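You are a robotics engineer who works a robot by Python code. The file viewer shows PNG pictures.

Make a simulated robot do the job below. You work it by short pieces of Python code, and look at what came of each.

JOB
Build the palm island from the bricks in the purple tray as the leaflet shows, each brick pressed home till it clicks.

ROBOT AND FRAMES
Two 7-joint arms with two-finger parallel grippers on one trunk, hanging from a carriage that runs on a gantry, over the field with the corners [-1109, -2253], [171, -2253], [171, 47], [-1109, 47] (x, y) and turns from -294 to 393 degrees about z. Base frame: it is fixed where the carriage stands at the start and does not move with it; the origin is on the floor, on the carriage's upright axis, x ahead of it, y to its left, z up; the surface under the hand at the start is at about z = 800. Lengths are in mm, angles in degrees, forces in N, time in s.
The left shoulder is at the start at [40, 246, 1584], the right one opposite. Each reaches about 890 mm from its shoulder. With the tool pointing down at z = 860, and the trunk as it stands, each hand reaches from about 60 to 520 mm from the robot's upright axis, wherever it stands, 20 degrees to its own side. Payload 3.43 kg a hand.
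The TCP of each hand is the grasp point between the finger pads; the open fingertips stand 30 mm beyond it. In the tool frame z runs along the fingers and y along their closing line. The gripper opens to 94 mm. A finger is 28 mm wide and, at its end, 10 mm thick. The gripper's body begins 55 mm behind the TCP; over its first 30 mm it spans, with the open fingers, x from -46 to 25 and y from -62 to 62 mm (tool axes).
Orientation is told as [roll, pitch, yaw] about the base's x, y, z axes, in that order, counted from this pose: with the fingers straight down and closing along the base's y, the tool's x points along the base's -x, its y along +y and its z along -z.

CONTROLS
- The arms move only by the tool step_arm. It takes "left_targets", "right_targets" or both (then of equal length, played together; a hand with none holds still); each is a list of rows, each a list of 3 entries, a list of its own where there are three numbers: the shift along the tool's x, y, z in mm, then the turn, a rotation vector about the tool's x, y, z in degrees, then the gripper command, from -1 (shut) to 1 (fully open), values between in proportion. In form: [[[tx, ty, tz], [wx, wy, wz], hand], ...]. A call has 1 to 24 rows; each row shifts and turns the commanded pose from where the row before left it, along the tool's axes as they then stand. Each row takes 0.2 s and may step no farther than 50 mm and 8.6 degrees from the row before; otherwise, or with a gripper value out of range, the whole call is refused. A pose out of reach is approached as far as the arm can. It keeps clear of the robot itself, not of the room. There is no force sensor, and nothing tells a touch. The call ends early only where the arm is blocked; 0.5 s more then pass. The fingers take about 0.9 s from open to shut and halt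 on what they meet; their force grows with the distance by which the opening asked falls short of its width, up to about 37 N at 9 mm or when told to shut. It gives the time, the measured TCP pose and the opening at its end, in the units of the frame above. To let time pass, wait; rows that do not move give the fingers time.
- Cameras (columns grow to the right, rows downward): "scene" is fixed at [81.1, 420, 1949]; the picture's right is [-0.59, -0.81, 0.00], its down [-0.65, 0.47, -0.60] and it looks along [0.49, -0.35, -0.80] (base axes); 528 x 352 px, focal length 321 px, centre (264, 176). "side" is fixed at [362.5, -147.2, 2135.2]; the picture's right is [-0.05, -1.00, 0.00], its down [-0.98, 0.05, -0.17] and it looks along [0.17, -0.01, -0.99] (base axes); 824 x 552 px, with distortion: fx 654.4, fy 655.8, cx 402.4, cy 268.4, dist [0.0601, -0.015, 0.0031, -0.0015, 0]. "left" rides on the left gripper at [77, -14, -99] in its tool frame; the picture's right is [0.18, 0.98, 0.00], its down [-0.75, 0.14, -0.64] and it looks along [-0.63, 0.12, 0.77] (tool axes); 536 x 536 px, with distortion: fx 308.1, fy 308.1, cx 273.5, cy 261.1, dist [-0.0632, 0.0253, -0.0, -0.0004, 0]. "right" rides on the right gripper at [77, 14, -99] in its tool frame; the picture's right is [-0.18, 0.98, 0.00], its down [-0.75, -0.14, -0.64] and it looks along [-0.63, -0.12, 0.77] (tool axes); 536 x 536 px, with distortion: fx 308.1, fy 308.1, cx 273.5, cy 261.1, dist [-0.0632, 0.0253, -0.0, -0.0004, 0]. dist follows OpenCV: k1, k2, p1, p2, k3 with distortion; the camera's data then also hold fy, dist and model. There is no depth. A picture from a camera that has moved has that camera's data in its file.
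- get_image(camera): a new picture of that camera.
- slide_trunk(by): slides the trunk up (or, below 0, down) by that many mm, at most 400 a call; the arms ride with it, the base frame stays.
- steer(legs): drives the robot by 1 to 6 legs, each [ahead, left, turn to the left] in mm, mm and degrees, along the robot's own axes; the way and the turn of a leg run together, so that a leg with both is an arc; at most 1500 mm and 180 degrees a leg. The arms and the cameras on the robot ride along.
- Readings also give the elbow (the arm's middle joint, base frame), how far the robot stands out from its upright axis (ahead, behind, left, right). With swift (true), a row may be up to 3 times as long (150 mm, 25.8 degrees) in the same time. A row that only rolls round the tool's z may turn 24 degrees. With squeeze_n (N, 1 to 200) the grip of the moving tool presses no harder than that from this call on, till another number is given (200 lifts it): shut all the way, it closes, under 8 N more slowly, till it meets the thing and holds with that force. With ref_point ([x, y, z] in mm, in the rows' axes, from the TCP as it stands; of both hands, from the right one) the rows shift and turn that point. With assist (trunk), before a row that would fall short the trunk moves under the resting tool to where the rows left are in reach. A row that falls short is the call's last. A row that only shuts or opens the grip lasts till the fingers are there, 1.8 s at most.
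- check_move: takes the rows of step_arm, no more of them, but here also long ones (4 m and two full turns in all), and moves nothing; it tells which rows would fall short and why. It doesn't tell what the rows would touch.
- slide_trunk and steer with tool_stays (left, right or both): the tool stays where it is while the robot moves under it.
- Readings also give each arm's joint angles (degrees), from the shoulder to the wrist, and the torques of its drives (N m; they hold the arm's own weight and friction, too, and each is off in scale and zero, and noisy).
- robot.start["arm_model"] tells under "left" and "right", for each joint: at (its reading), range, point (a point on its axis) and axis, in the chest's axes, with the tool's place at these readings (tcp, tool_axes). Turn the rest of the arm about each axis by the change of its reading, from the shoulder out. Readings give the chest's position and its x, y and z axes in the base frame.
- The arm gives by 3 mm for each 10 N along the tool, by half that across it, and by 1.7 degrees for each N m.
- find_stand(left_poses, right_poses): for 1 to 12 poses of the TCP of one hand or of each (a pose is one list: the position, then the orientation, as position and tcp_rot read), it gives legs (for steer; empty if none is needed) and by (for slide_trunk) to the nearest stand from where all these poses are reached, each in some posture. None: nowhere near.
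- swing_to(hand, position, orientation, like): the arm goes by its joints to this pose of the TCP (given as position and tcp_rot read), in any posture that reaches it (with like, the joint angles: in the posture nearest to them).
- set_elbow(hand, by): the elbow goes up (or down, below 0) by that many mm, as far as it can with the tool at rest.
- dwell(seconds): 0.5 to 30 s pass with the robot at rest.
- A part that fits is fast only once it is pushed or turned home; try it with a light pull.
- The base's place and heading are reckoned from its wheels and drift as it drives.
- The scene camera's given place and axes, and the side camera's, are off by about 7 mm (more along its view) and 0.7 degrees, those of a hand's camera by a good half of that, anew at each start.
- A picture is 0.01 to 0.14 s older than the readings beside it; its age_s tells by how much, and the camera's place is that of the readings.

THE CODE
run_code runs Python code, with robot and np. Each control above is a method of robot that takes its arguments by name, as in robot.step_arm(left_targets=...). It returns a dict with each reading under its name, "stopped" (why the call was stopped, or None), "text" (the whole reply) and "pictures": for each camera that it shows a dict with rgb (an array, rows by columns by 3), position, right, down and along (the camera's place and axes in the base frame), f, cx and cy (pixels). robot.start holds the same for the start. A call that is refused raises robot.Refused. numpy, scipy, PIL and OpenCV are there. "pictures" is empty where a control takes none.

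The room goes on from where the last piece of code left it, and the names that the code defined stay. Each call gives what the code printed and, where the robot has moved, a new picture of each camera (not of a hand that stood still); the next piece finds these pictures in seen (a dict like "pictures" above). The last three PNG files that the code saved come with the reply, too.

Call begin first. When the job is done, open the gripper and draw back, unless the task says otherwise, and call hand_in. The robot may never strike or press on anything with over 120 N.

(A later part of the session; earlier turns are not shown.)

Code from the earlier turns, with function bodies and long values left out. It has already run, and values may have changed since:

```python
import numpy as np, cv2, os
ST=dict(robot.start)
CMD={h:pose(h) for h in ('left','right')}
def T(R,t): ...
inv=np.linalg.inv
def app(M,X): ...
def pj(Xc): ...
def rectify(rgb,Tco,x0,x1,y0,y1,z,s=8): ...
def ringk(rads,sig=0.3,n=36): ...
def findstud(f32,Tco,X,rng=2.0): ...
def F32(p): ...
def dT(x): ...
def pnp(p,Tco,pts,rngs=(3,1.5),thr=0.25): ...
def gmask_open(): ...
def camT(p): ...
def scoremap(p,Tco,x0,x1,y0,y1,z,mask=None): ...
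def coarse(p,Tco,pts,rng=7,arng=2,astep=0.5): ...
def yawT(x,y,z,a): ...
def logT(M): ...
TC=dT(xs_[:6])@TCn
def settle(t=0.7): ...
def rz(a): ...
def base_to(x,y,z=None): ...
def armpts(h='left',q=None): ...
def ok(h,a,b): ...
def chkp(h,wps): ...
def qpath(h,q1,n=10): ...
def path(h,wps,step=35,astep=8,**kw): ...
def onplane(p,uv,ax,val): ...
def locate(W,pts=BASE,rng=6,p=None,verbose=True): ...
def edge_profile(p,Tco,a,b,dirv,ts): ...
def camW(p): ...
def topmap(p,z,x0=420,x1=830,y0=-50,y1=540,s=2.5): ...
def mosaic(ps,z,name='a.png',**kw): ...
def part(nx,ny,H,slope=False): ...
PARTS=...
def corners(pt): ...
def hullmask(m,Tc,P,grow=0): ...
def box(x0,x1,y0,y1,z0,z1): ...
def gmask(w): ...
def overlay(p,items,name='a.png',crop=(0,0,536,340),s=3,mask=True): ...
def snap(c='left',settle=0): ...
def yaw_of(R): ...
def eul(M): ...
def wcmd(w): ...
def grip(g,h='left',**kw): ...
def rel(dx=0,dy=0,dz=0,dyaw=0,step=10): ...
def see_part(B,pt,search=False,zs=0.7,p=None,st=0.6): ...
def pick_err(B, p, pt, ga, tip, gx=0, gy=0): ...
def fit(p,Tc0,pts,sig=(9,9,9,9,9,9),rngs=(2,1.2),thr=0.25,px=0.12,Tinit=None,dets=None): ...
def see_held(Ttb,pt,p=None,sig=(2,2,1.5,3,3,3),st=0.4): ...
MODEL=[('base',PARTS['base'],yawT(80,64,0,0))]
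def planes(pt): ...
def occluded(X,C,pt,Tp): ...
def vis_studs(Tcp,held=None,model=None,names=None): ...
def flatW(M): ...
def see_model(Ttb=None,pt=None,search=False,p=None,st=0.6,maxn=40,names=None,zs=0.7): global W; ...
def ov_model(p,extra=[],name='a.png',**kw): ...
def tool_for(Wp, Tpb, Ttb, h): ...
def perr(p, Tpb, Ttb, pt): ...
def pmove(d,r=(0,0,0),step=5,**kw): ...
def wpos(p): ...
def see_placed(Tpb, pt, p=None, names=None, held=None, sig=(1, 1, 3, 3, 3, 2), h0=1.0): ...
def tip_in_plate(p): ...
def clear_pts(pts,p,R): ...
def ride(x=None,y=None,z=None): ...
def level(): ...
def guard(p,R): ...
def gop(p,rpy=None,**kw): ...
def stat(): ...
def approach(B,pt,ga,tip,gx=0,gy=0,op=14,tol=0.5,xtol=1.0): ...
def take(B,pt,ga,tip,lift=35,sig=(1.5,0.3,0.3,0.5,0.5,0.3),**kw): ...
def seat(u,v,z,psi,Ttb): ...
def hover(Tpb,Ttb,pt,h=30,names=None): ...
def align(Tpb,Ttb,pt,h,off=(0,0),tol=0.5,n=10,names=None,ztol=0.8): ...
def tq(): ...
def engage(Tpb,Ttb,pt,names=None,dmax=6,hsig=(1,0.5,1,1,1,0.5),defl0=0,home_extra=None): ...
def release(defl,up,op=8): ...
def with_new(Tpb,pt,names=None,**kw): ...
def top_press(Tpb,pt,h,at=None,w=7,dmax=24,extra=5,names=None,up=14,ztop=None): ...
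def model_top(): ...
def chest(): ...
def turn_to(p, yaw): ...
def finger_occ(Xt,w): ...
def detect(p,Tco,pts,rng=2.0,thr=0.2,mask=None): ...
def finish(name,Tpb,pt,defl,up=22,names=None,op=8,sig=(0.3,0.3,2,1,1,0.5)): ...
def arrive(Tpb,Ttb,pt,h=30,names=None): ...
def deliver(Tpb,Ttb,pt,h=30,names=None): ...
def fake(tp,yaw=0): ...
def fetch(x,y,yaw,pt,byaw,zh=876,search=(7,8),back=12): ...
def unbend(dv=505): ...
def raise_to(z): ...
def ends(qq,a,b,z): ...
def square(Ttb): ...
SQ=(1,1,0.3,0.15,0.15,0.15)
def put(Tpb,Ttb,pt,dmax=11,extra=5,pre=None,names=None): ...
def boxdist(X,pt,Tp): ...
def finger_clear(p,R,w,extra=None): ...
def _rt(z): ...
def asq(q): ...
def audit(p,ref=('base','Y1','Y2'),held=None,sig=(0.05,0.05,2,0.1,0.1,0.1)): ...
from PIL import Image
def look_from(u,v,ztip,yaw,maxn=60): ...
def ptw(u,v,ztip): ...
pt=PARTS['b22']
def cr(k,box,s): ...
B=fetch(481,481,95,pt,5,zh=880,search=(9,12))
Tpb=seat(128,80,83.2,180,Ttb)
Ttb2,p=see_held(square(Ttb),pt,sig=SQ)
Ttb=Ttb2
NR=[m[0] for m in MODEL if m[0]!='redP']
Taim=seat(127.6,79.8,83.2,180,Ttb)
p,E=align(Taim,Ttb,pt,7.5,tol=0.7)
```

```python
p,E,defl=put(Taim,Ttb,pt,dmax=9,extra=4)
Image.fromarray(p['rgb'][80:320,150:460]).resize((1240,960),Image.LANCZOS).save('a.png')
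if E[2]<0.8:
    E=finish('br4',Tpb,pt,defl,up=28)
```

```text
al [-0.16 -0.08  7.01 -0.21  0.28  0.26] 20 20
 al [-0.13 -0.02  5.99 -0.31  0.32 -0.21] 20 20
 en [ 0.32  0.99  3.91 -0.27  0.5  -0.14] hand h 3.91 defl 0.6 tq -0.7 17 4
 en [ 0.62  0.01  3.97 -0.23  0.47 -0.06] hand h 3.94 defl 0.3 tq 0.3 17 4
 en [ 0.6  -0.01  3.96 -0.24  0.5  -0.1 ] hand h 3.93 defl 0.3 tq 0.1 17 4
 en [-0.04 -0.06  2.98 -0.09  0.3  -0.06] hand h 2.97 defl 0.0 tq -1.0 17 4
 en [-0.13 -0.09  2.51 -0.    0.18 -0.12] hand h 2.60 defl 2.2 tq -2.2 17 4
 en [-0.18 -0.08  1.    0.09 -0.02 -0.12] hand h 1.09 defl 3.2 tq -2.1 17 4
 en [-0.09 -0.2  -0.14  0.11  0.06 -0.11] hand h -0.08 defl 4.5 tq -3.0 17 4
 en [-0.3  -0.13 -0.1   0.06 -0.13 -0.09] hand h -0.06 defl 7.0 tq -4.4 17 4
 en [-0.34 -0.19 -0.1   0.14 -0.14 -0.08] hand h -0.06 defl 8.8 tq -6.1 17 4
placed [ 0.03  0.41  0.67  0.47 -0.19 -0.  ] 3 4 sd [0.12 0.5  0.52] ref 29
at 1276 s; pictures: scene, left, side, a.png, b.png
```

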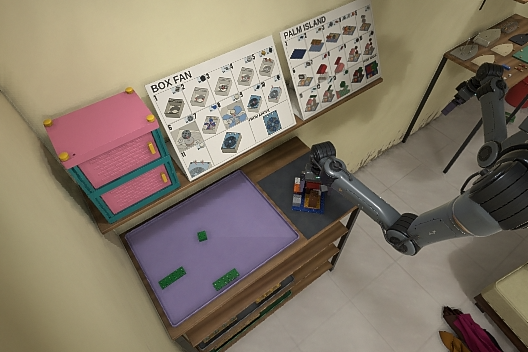

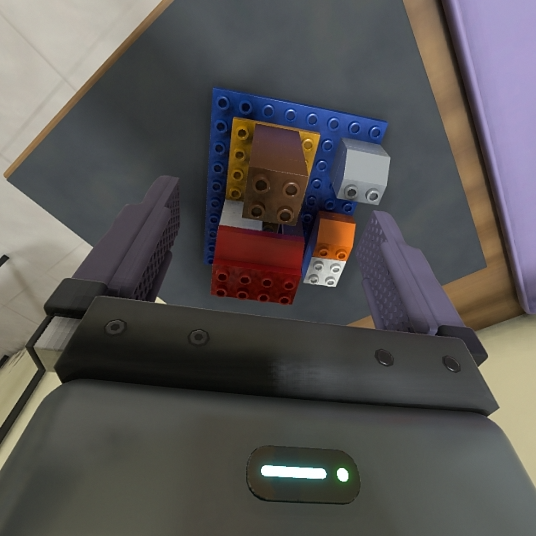

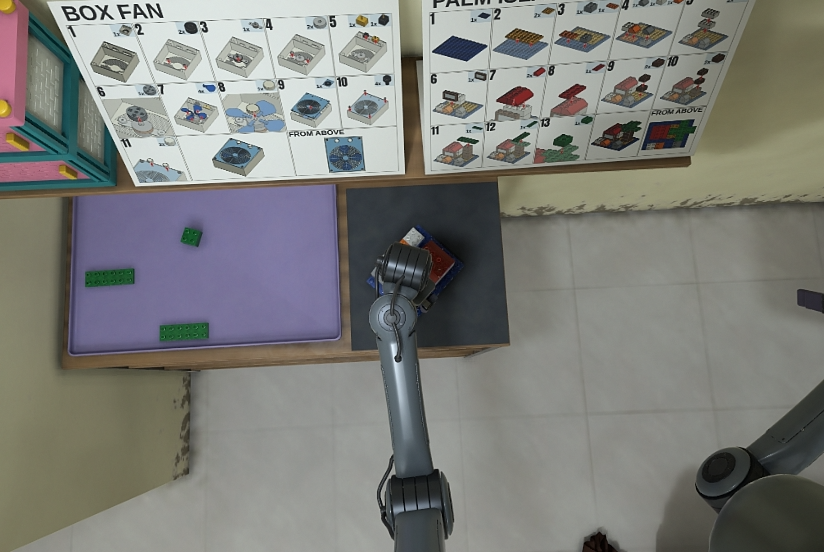

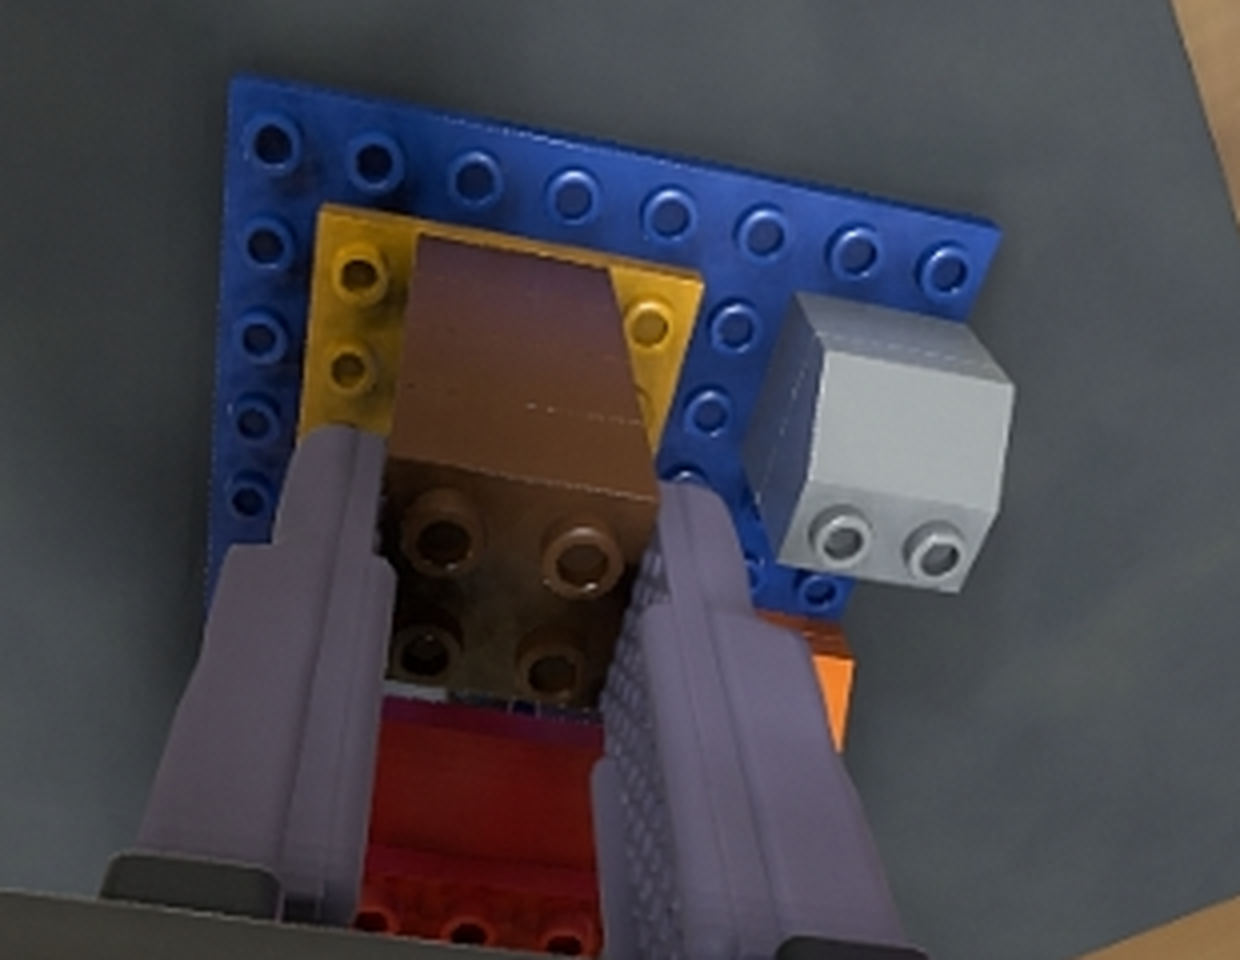

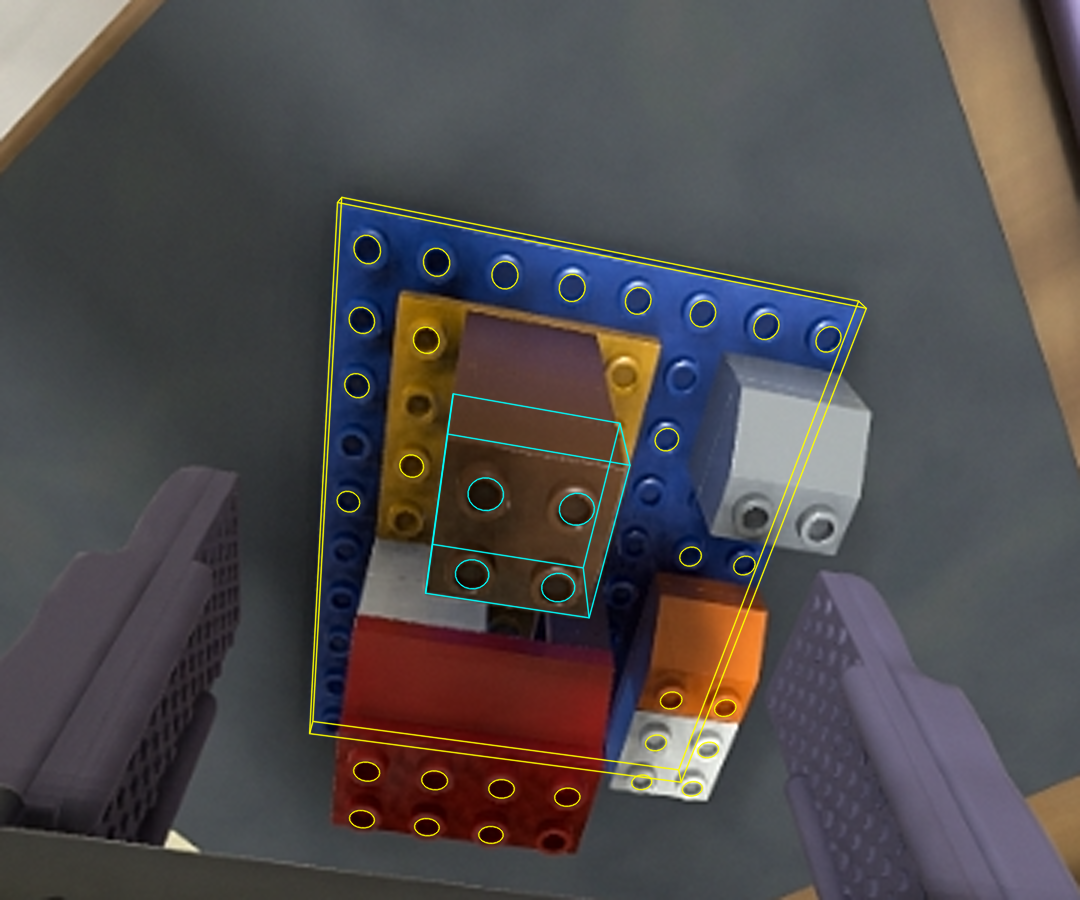

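```python
pt=PARTS['p26']
B=fetch(597,449,91.5,pt,91.5,zh=878,search=(7,6))
```

```text
tcp [597.8 434.9 878. ] [0.3, 0.1, 91.3] w 93.9 q [16.7, 5.5, 9.9, 77.2, 27.0, -95.5, 52.1] chest [99.2, 39.4, 1381.2] clear [18. 59.] t 1290.7
[597.53 449.09 814.98] [-0.   -0.03 91.48] 12 12 0.06
at 1291 s; pictures: scene, right, left, side, a.png
```

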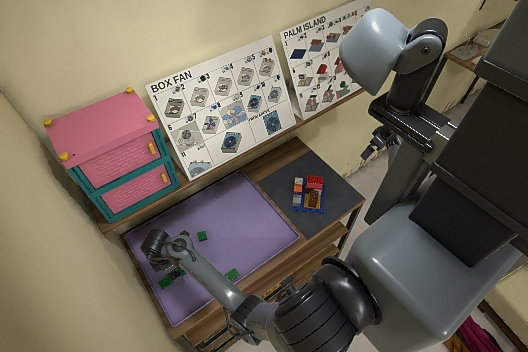

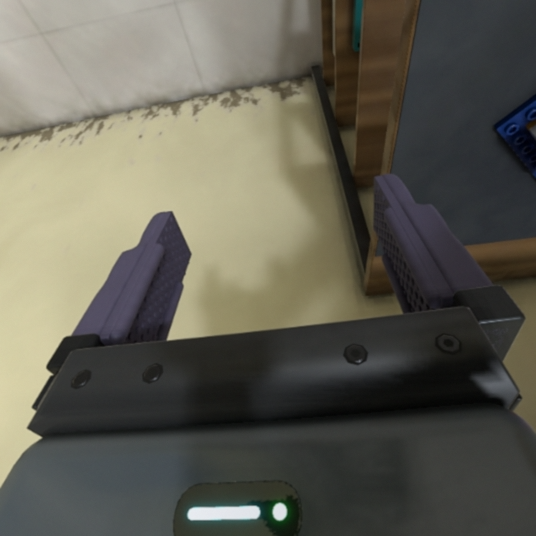

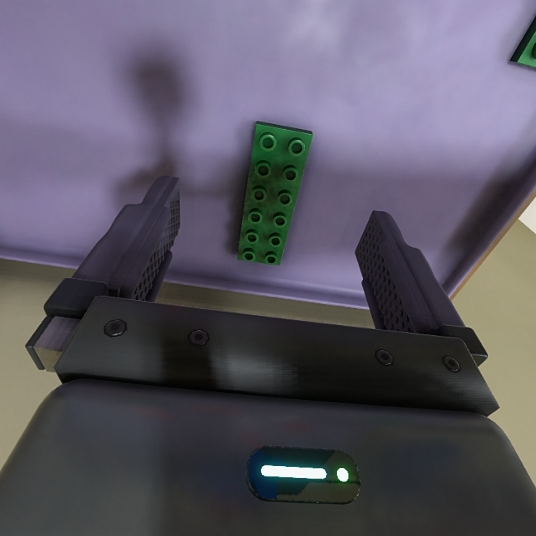

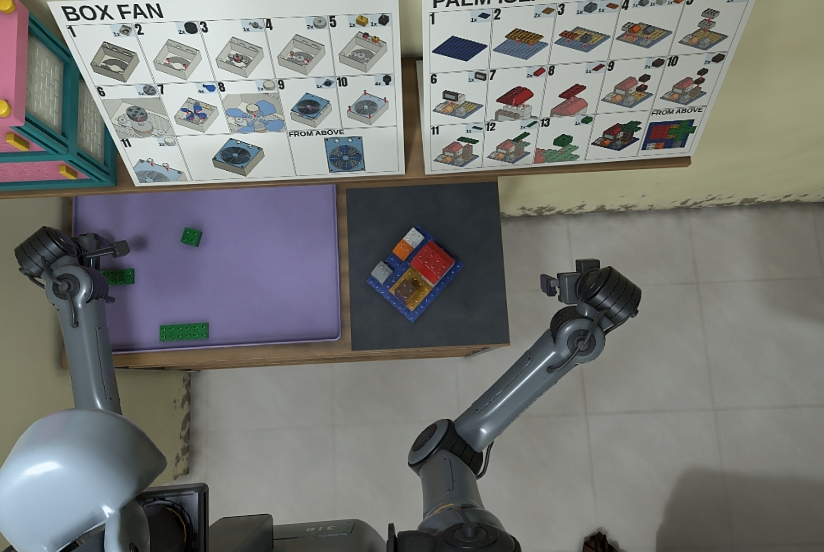

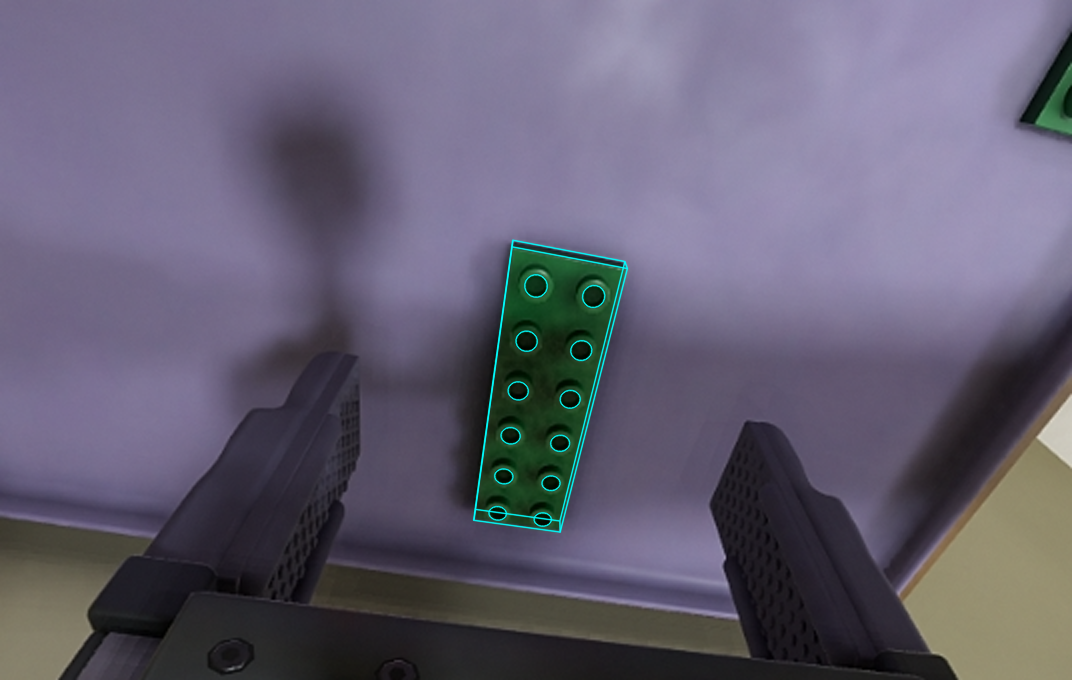

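```python
Ttb=take(B,pt,0,2.0,lift=42,tol=0.6,op=12,sig=(1.5,0.3,0.3,0.2,0.2,0.2))
assert 29<ST['left_gripper_width']<32.5
gop(CMD['left'][0]+[-15,-110,0]);stat()
Ttb,p=see_held(square(Ttb),pt,sig=SQ)
```

```text
tip 16.4 d [  0.06  14.5  -26.88] 0.17 12 12 0.05 z 804.52
 tip 5.0 d [ -0.75   0.44 -11.14] -0.32 12 12 0.08 z 804.16
 tip 2.0 d [-0.51 -0.42 -4.17] 0.17 12 12 0.08 z 803.03
 tip 2.0 d [ 0.88 -0.27  0.55] 0.17 12 12 0.08 z 804.15
before [ 0.3  -0.93 21.06]
held: pos [ 0.39 -0.   20.9 ] rot [ 0.34 -0.05  0.11] w 30.6 12 12 0.11 sd [0.08 0.02 0.14 0.16 0.11 0.04]
held: pos [ 0.4  -0.   20.86] rot [ 0.32 -0.06  0.13] w 30.6 12 12 0.12 sd [0.08 0.02 0.14 0.16 0.11 0.04]
tcp [580.9 339.7 875.3] [0.2, 0.0, 91.3] w 30.6 q [11.4, 3.4, -3.2, 85.1, 32.8, -97.7, 60.1] chest [99.2, 39.4, 1381.2] clear [ 33. 155.] t 1304.6
held: pos [ 0.43 -0.   20.85] rot [ 0.09 -0.05  0.14] w 30.6 12 12 0.1 sd [0.08 0.02 0.13 0.13 0.1  0.04]
at 1305 s; pictures: scene, left, side, a.png
```

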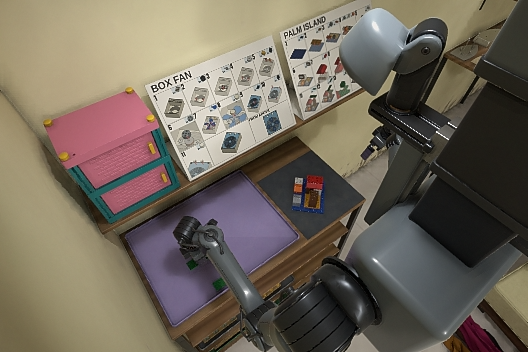

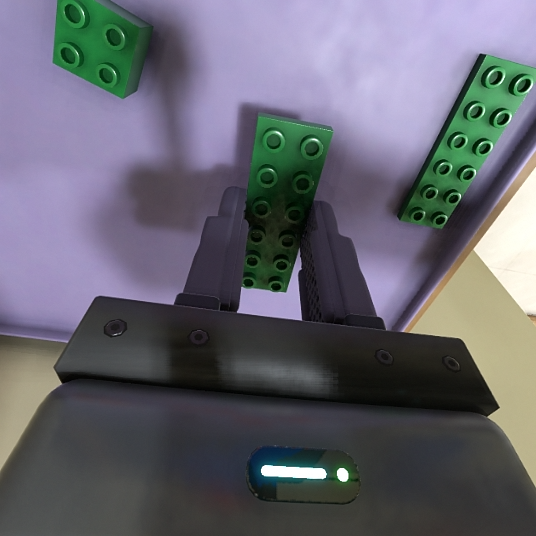

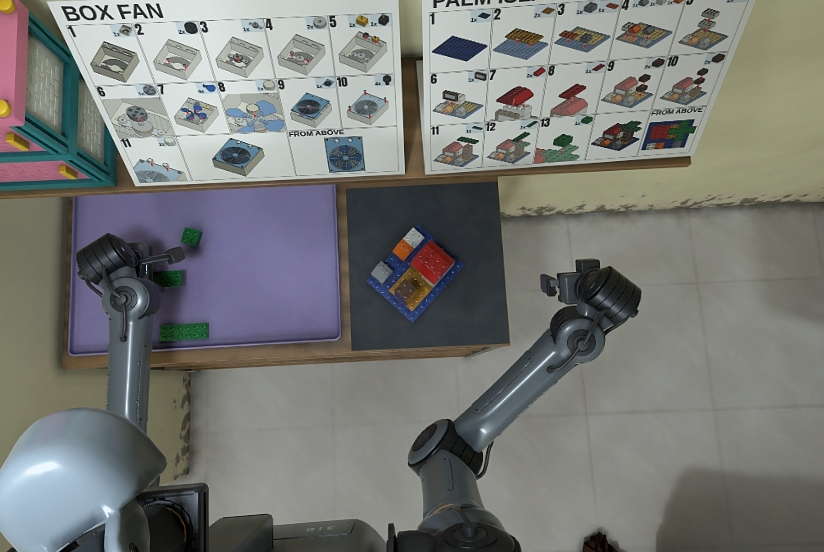

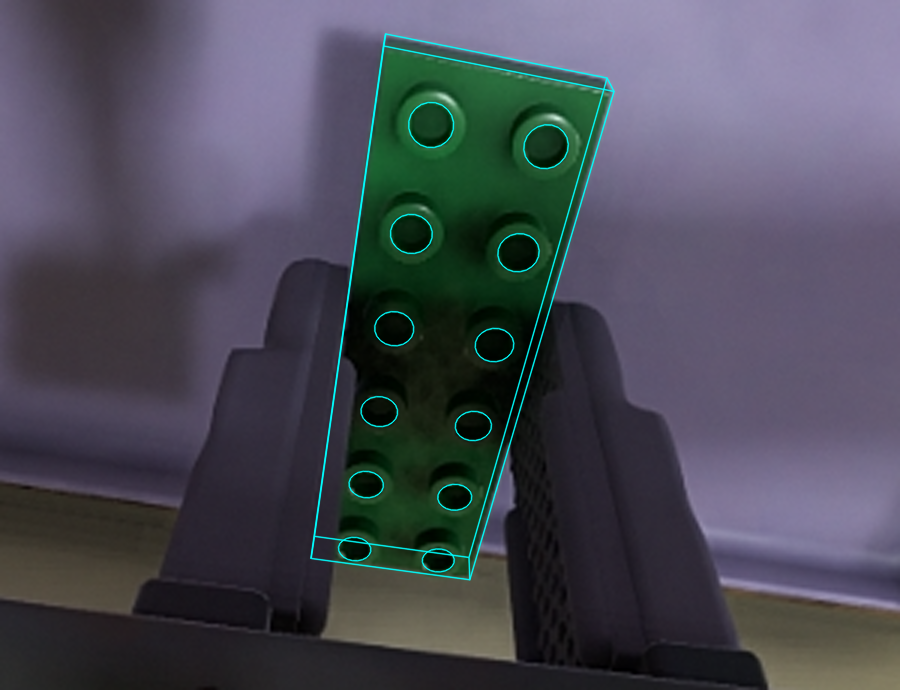

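```python
Tpb=seat(128,80,89.6,180,Ttb);Taim=seat(127.5,79.8,89.6,180,Ttb)
p=deliver(Tpb,Ttb,pt,h=18)
Ttb2,p=see_held(square(Ttb),pt,sig=SQ)
```

```text
tcp [ 531.2 -150.   941.7] [0.2, 0.2, -44.4] w 30.6 q [10.8, -2.1, 5.5, 86.3, -25.5, -97.6, -26.5] chest [51.2, -406.2, 1445.7] clear [ 84. 623.] t 1316.9
model 15 17 0.1 [ 576.34 -172.45  813.41] [  0.05  -0.09 135.38]
E [ 0.73 -0.31 17.55 -0.34 -0.06  0.36]
held: pos [ 0.44 -0.08 20.87] rot [ 0.05 -0.14  0.17] w 30.6 12 12 0.11 sd [0.07 0.02 0.13 0.13 0.1  0.04]
at 1318 s; pictures: scene, right, left, side, a.png
```

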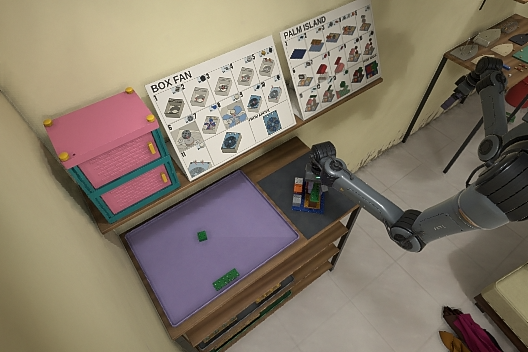

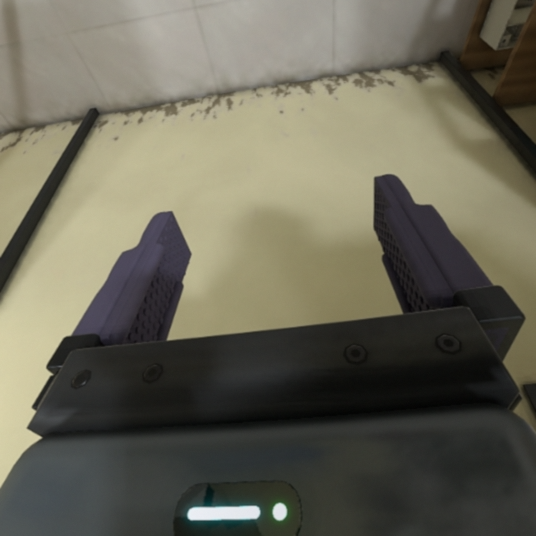

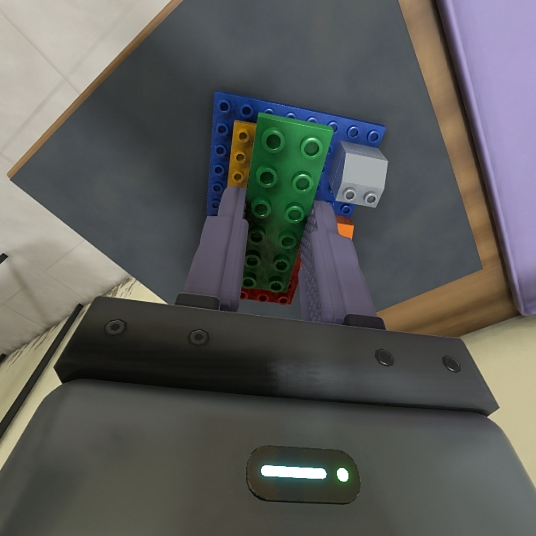

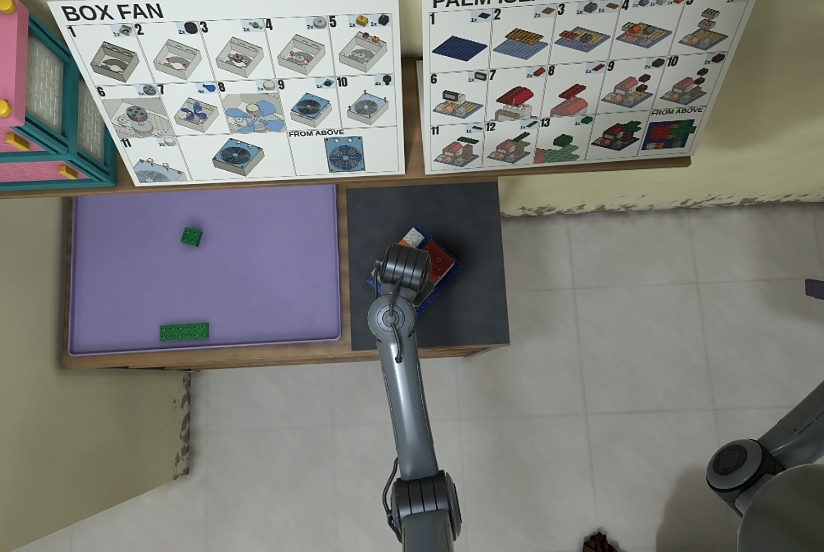

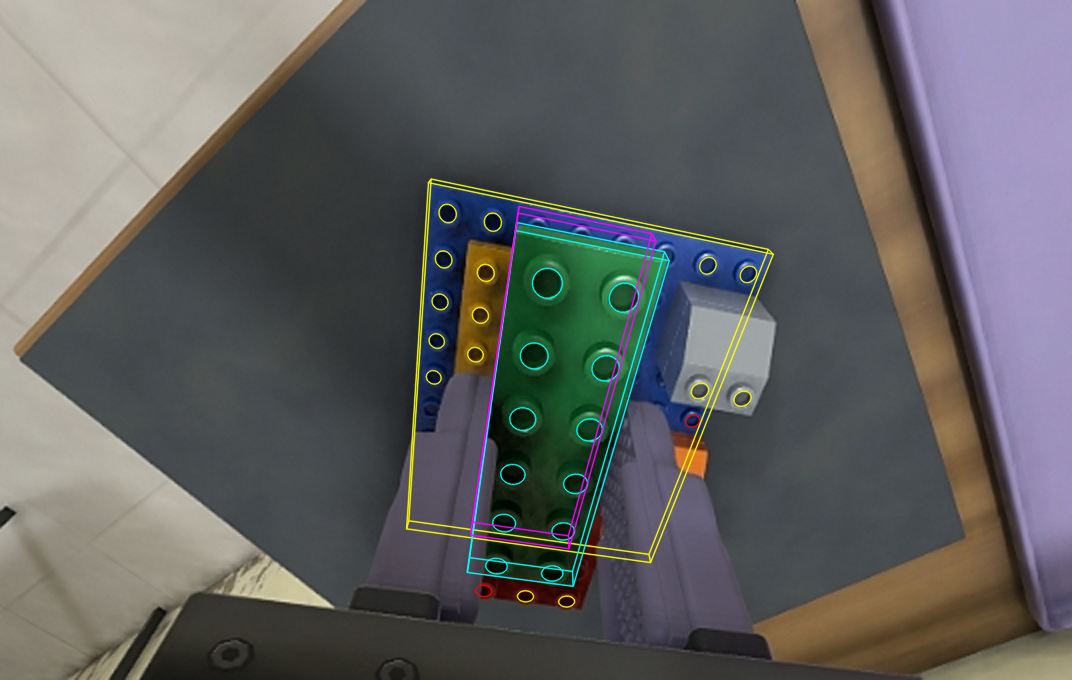

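```python
Ttb=Ttb2
p,E,defl=put(Taim,Ttb,pt,dmax=9,extra=4,names=NR)
Image.fromarray(p['rgb'][60:320,150:460]).resize((1240,1040),Image.LANCZOS).save('a.png')
if E[2]<0.8:
    E=finish('gp1',Tpb,pt,defl,up=28)
```

```text
al [ 1.22 -0.12 17.76 -0.23  0.07  0.38] 14 14
 al [-0.33  0.62  5.19 -0.2   0.05 -0.14] 11 11
 al [-0.3  -0.38  5.15 -0.2   0.02 -0.1 ] 11 11
 en [-0.19  0.03  3.58 -0.21  0.   -0.09] hand h 3.67 defl 0.4 tq -0.4 11 12
 en [-0.31 -0.02  3.14 -0.18 -0.1  -0.12] hand h 3.26 defl 2.5 tq -1.7 11 12
 en [-0.29 -0.07  2.11 -0.16  0.   -0.13] hand h 2.19 defl 3.9 tq -2.8 11 12
 en [-0.39 -0.21  0.25  0.2  -0.12 -0.13] hand h 0.33 defl 4.5 tq -3.2 11 12
 en [-0.44 -0.2   0.24  0.24 -0.19 -0.07] hand h 0.33 defl 7.0 tq -5.4 11 12
 en [-0.34 -0.21  0.2   0.24 -0.08 -0.12] hand h 0.32 defl 8.8 tq -6.5 11 12
placed [-0.02  0.46  0.92 -0.29 -0.71 -0.01] 12 12 sd [0.11 0.33 0.13] ref 30
at 1335 s; pictures: scene, left, side, a.png, b.png
```

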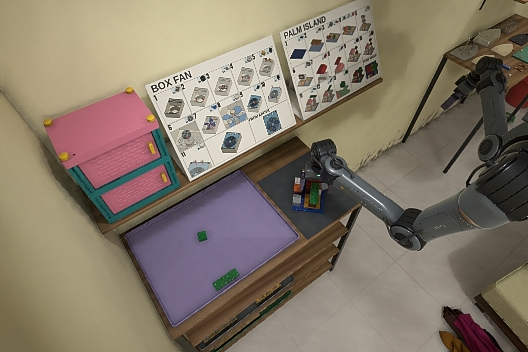

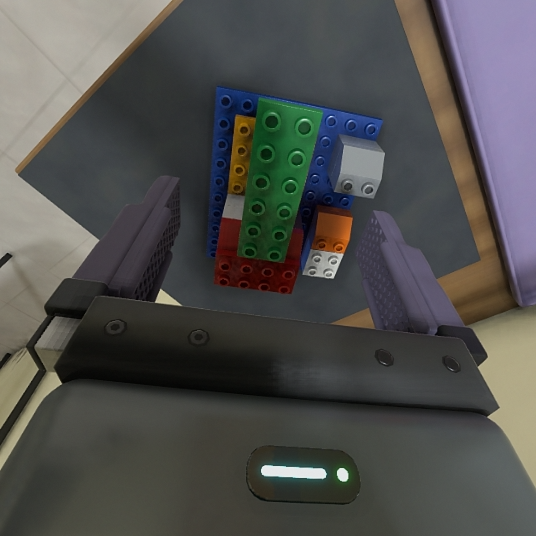

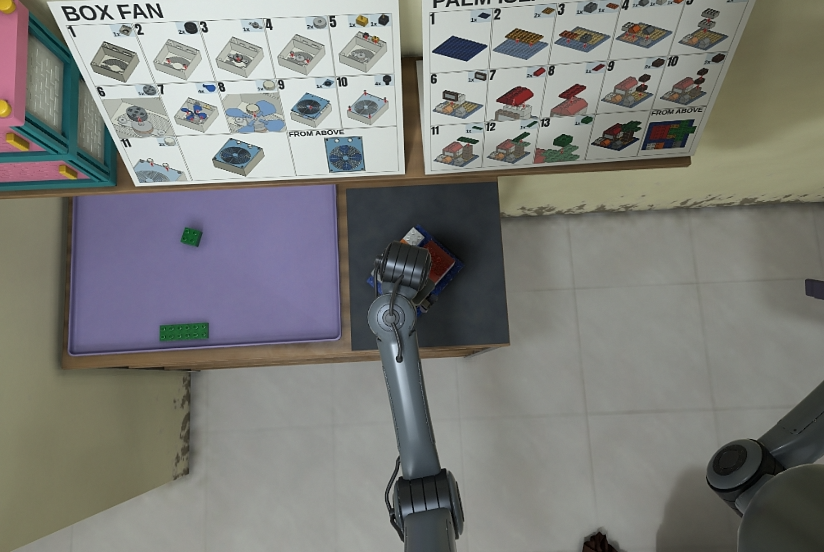

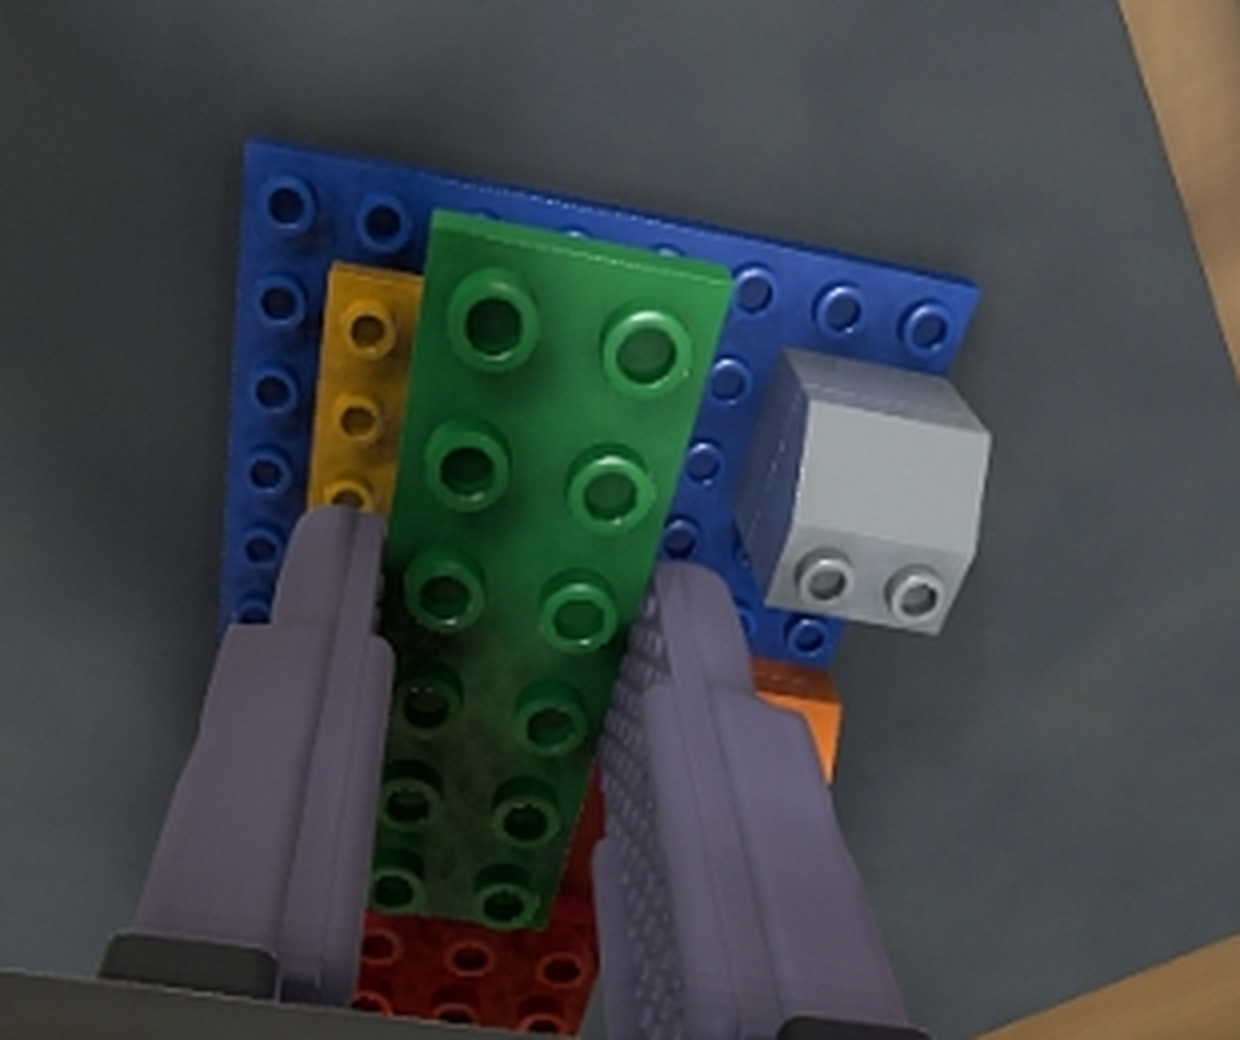

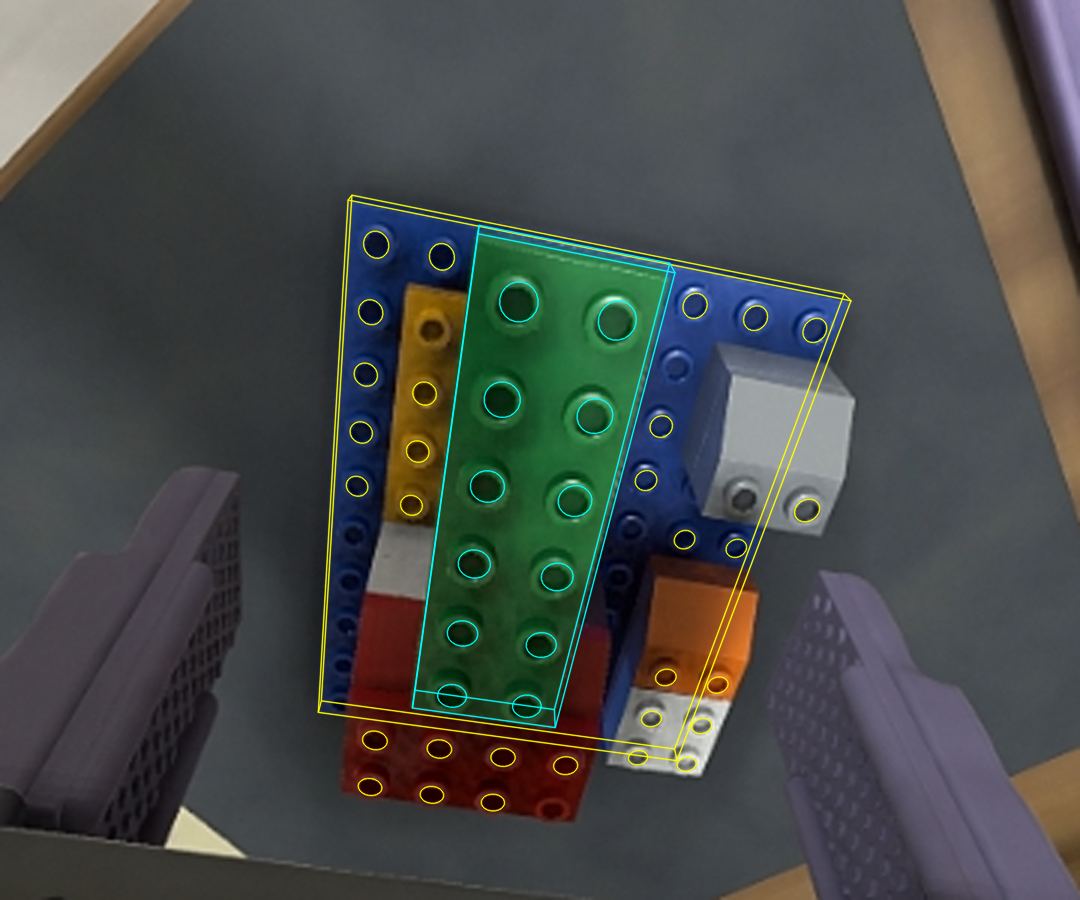

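```python
m=MODEL.pop()
p,E=see_placed(m[2],m[1],h0=0,sig=(1,1,1,1,1,1),names=NR)
MODEL.append(m)
B=fetch(478.5,299,91,pt,91,zh=878,search=(7,6))
qa=snap()
Image.fromarray(qa['rgb'][:340]).resize((1608,1020),Image.LANCZOS).save('b.png')
```

```text
placed [-0.65  0.14  0.09 -0.3   0.   -0.13] 12 12 sd [0.24 0.3  0.19] ref 26
tcp [479.  286.9 878.7] [0.0, 0.2, 91.0] w 93.9 q [13.6, 1.5, -12.8, 83.2, 37.1, -97.6, 63.5] chest [-9.5, 43.0, 1380.0] clear [138. 193.] t 1348.2
[479.   299.3  814.94] [-0.   -0.02 90.38] 12 12 0.05
at 1349 s; pictures: scene, right, left, side, a.png, b.png
```

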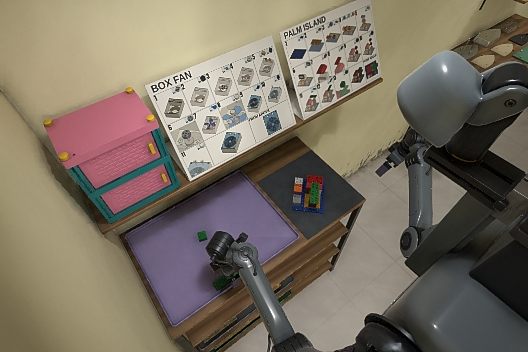

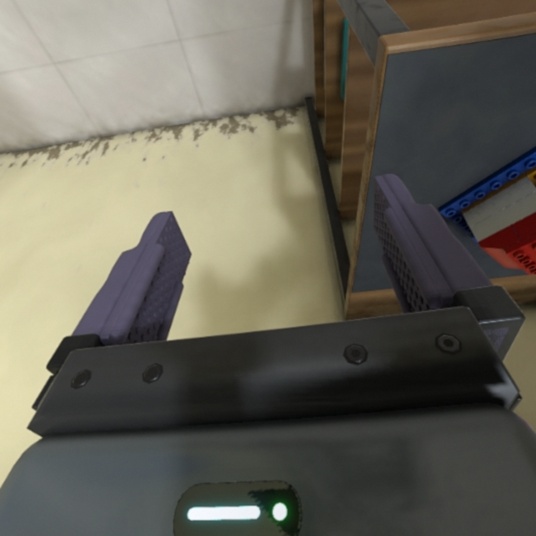

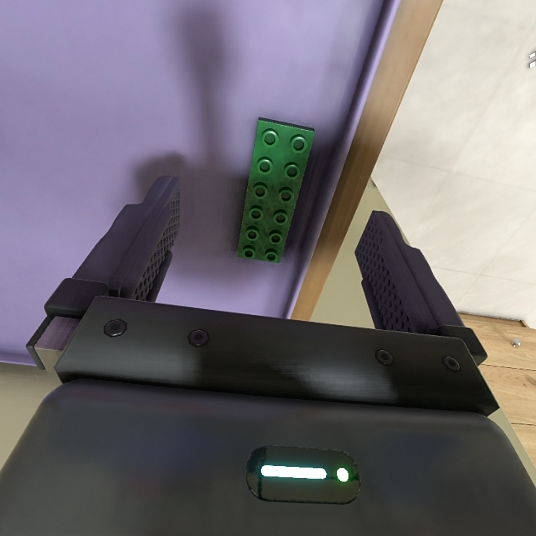

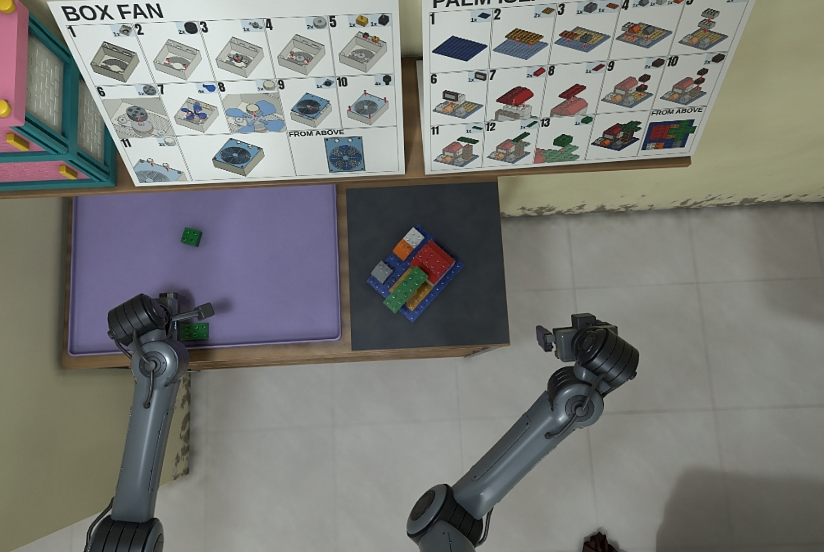

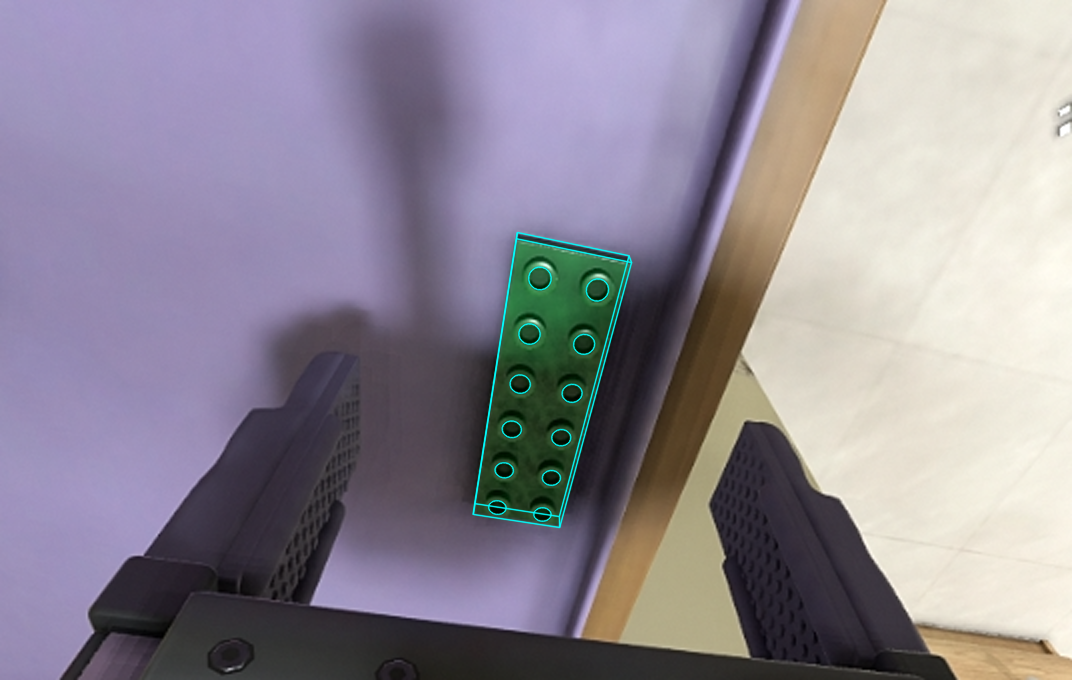

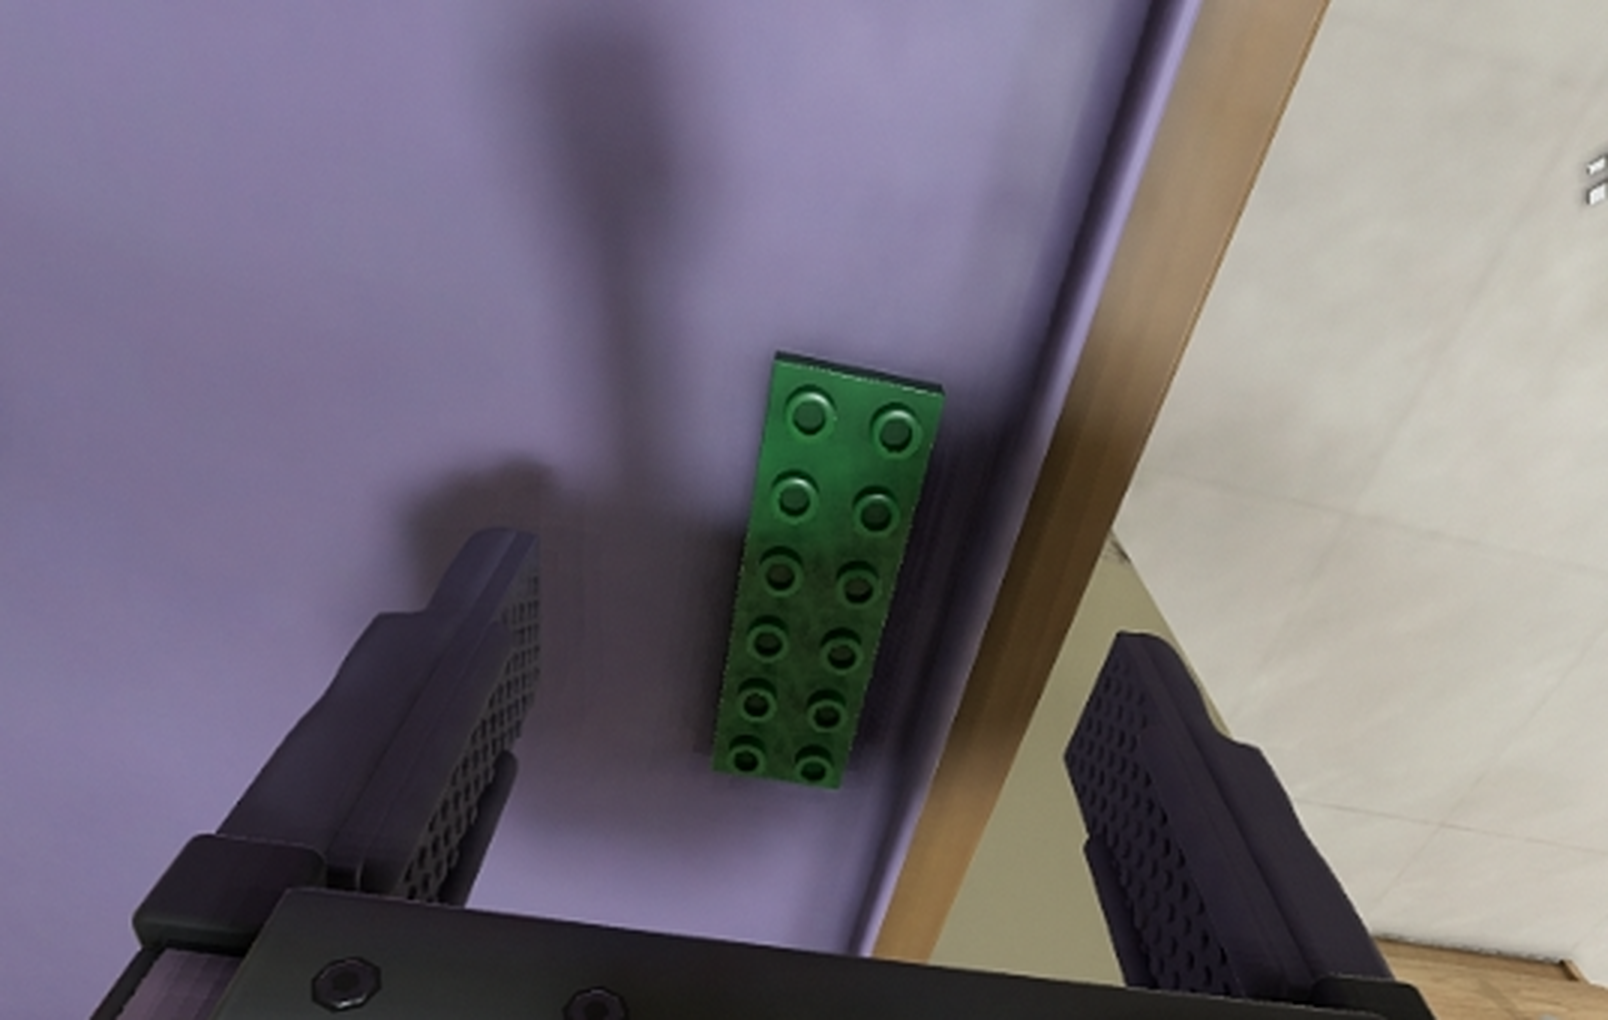

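```python
p0=CMD['left'][0].copy()
gop(p0+[-46,20,0]);qb=snap(settle=0.6)
print(camW(qa)[:3,3],camW(qb)[:3,3])
def prof(q,z,y0,y1):
    xs=np.arange(430,470,0.5);out=[]
    import cv2
    for x in xs:
        P=np.array([[x,y,z] for y in np.linspace(y0,y1,15)]);uv=pj(app(inv(camW(q)),P)).astype(np.float32)
        out.append(cv2.remap(q['rgb'],uv[None,:,0],uv[None,:,1],cv2.INTER_LINEAR)[0].mean(0))
    return xs,np.array(out)
def strip(q,z):
    import cv2
    X,Y=np.meshgrid(np.arange(425,500,0.1),np.arange(235,265,0.1));P=np.c_[X.ravel(),Y.ravel(),np.full(X.size,z)]
    uv=pj(app(inv(camW(q)),P)).astype(np.float32);im=cv2.remap(q['rgb'],uv[:,0].reshape(X.shape),uv[:,1].reshape(X.shape),cv2.INTER_CUBIC)
    for x in range(430,500,10): im[:12,(x-425)*10]=255
    return im
Image.fromarray(np.vstack([np.hstack([strip(qa,z),strip(qb,z)]) for z in (804,815,825)])).save('a.png')
```

```text
[496.   206.38 984.27] [451.6  225.78 981.67]
at 1350 s; pictures: scene, left, side, a.png
```

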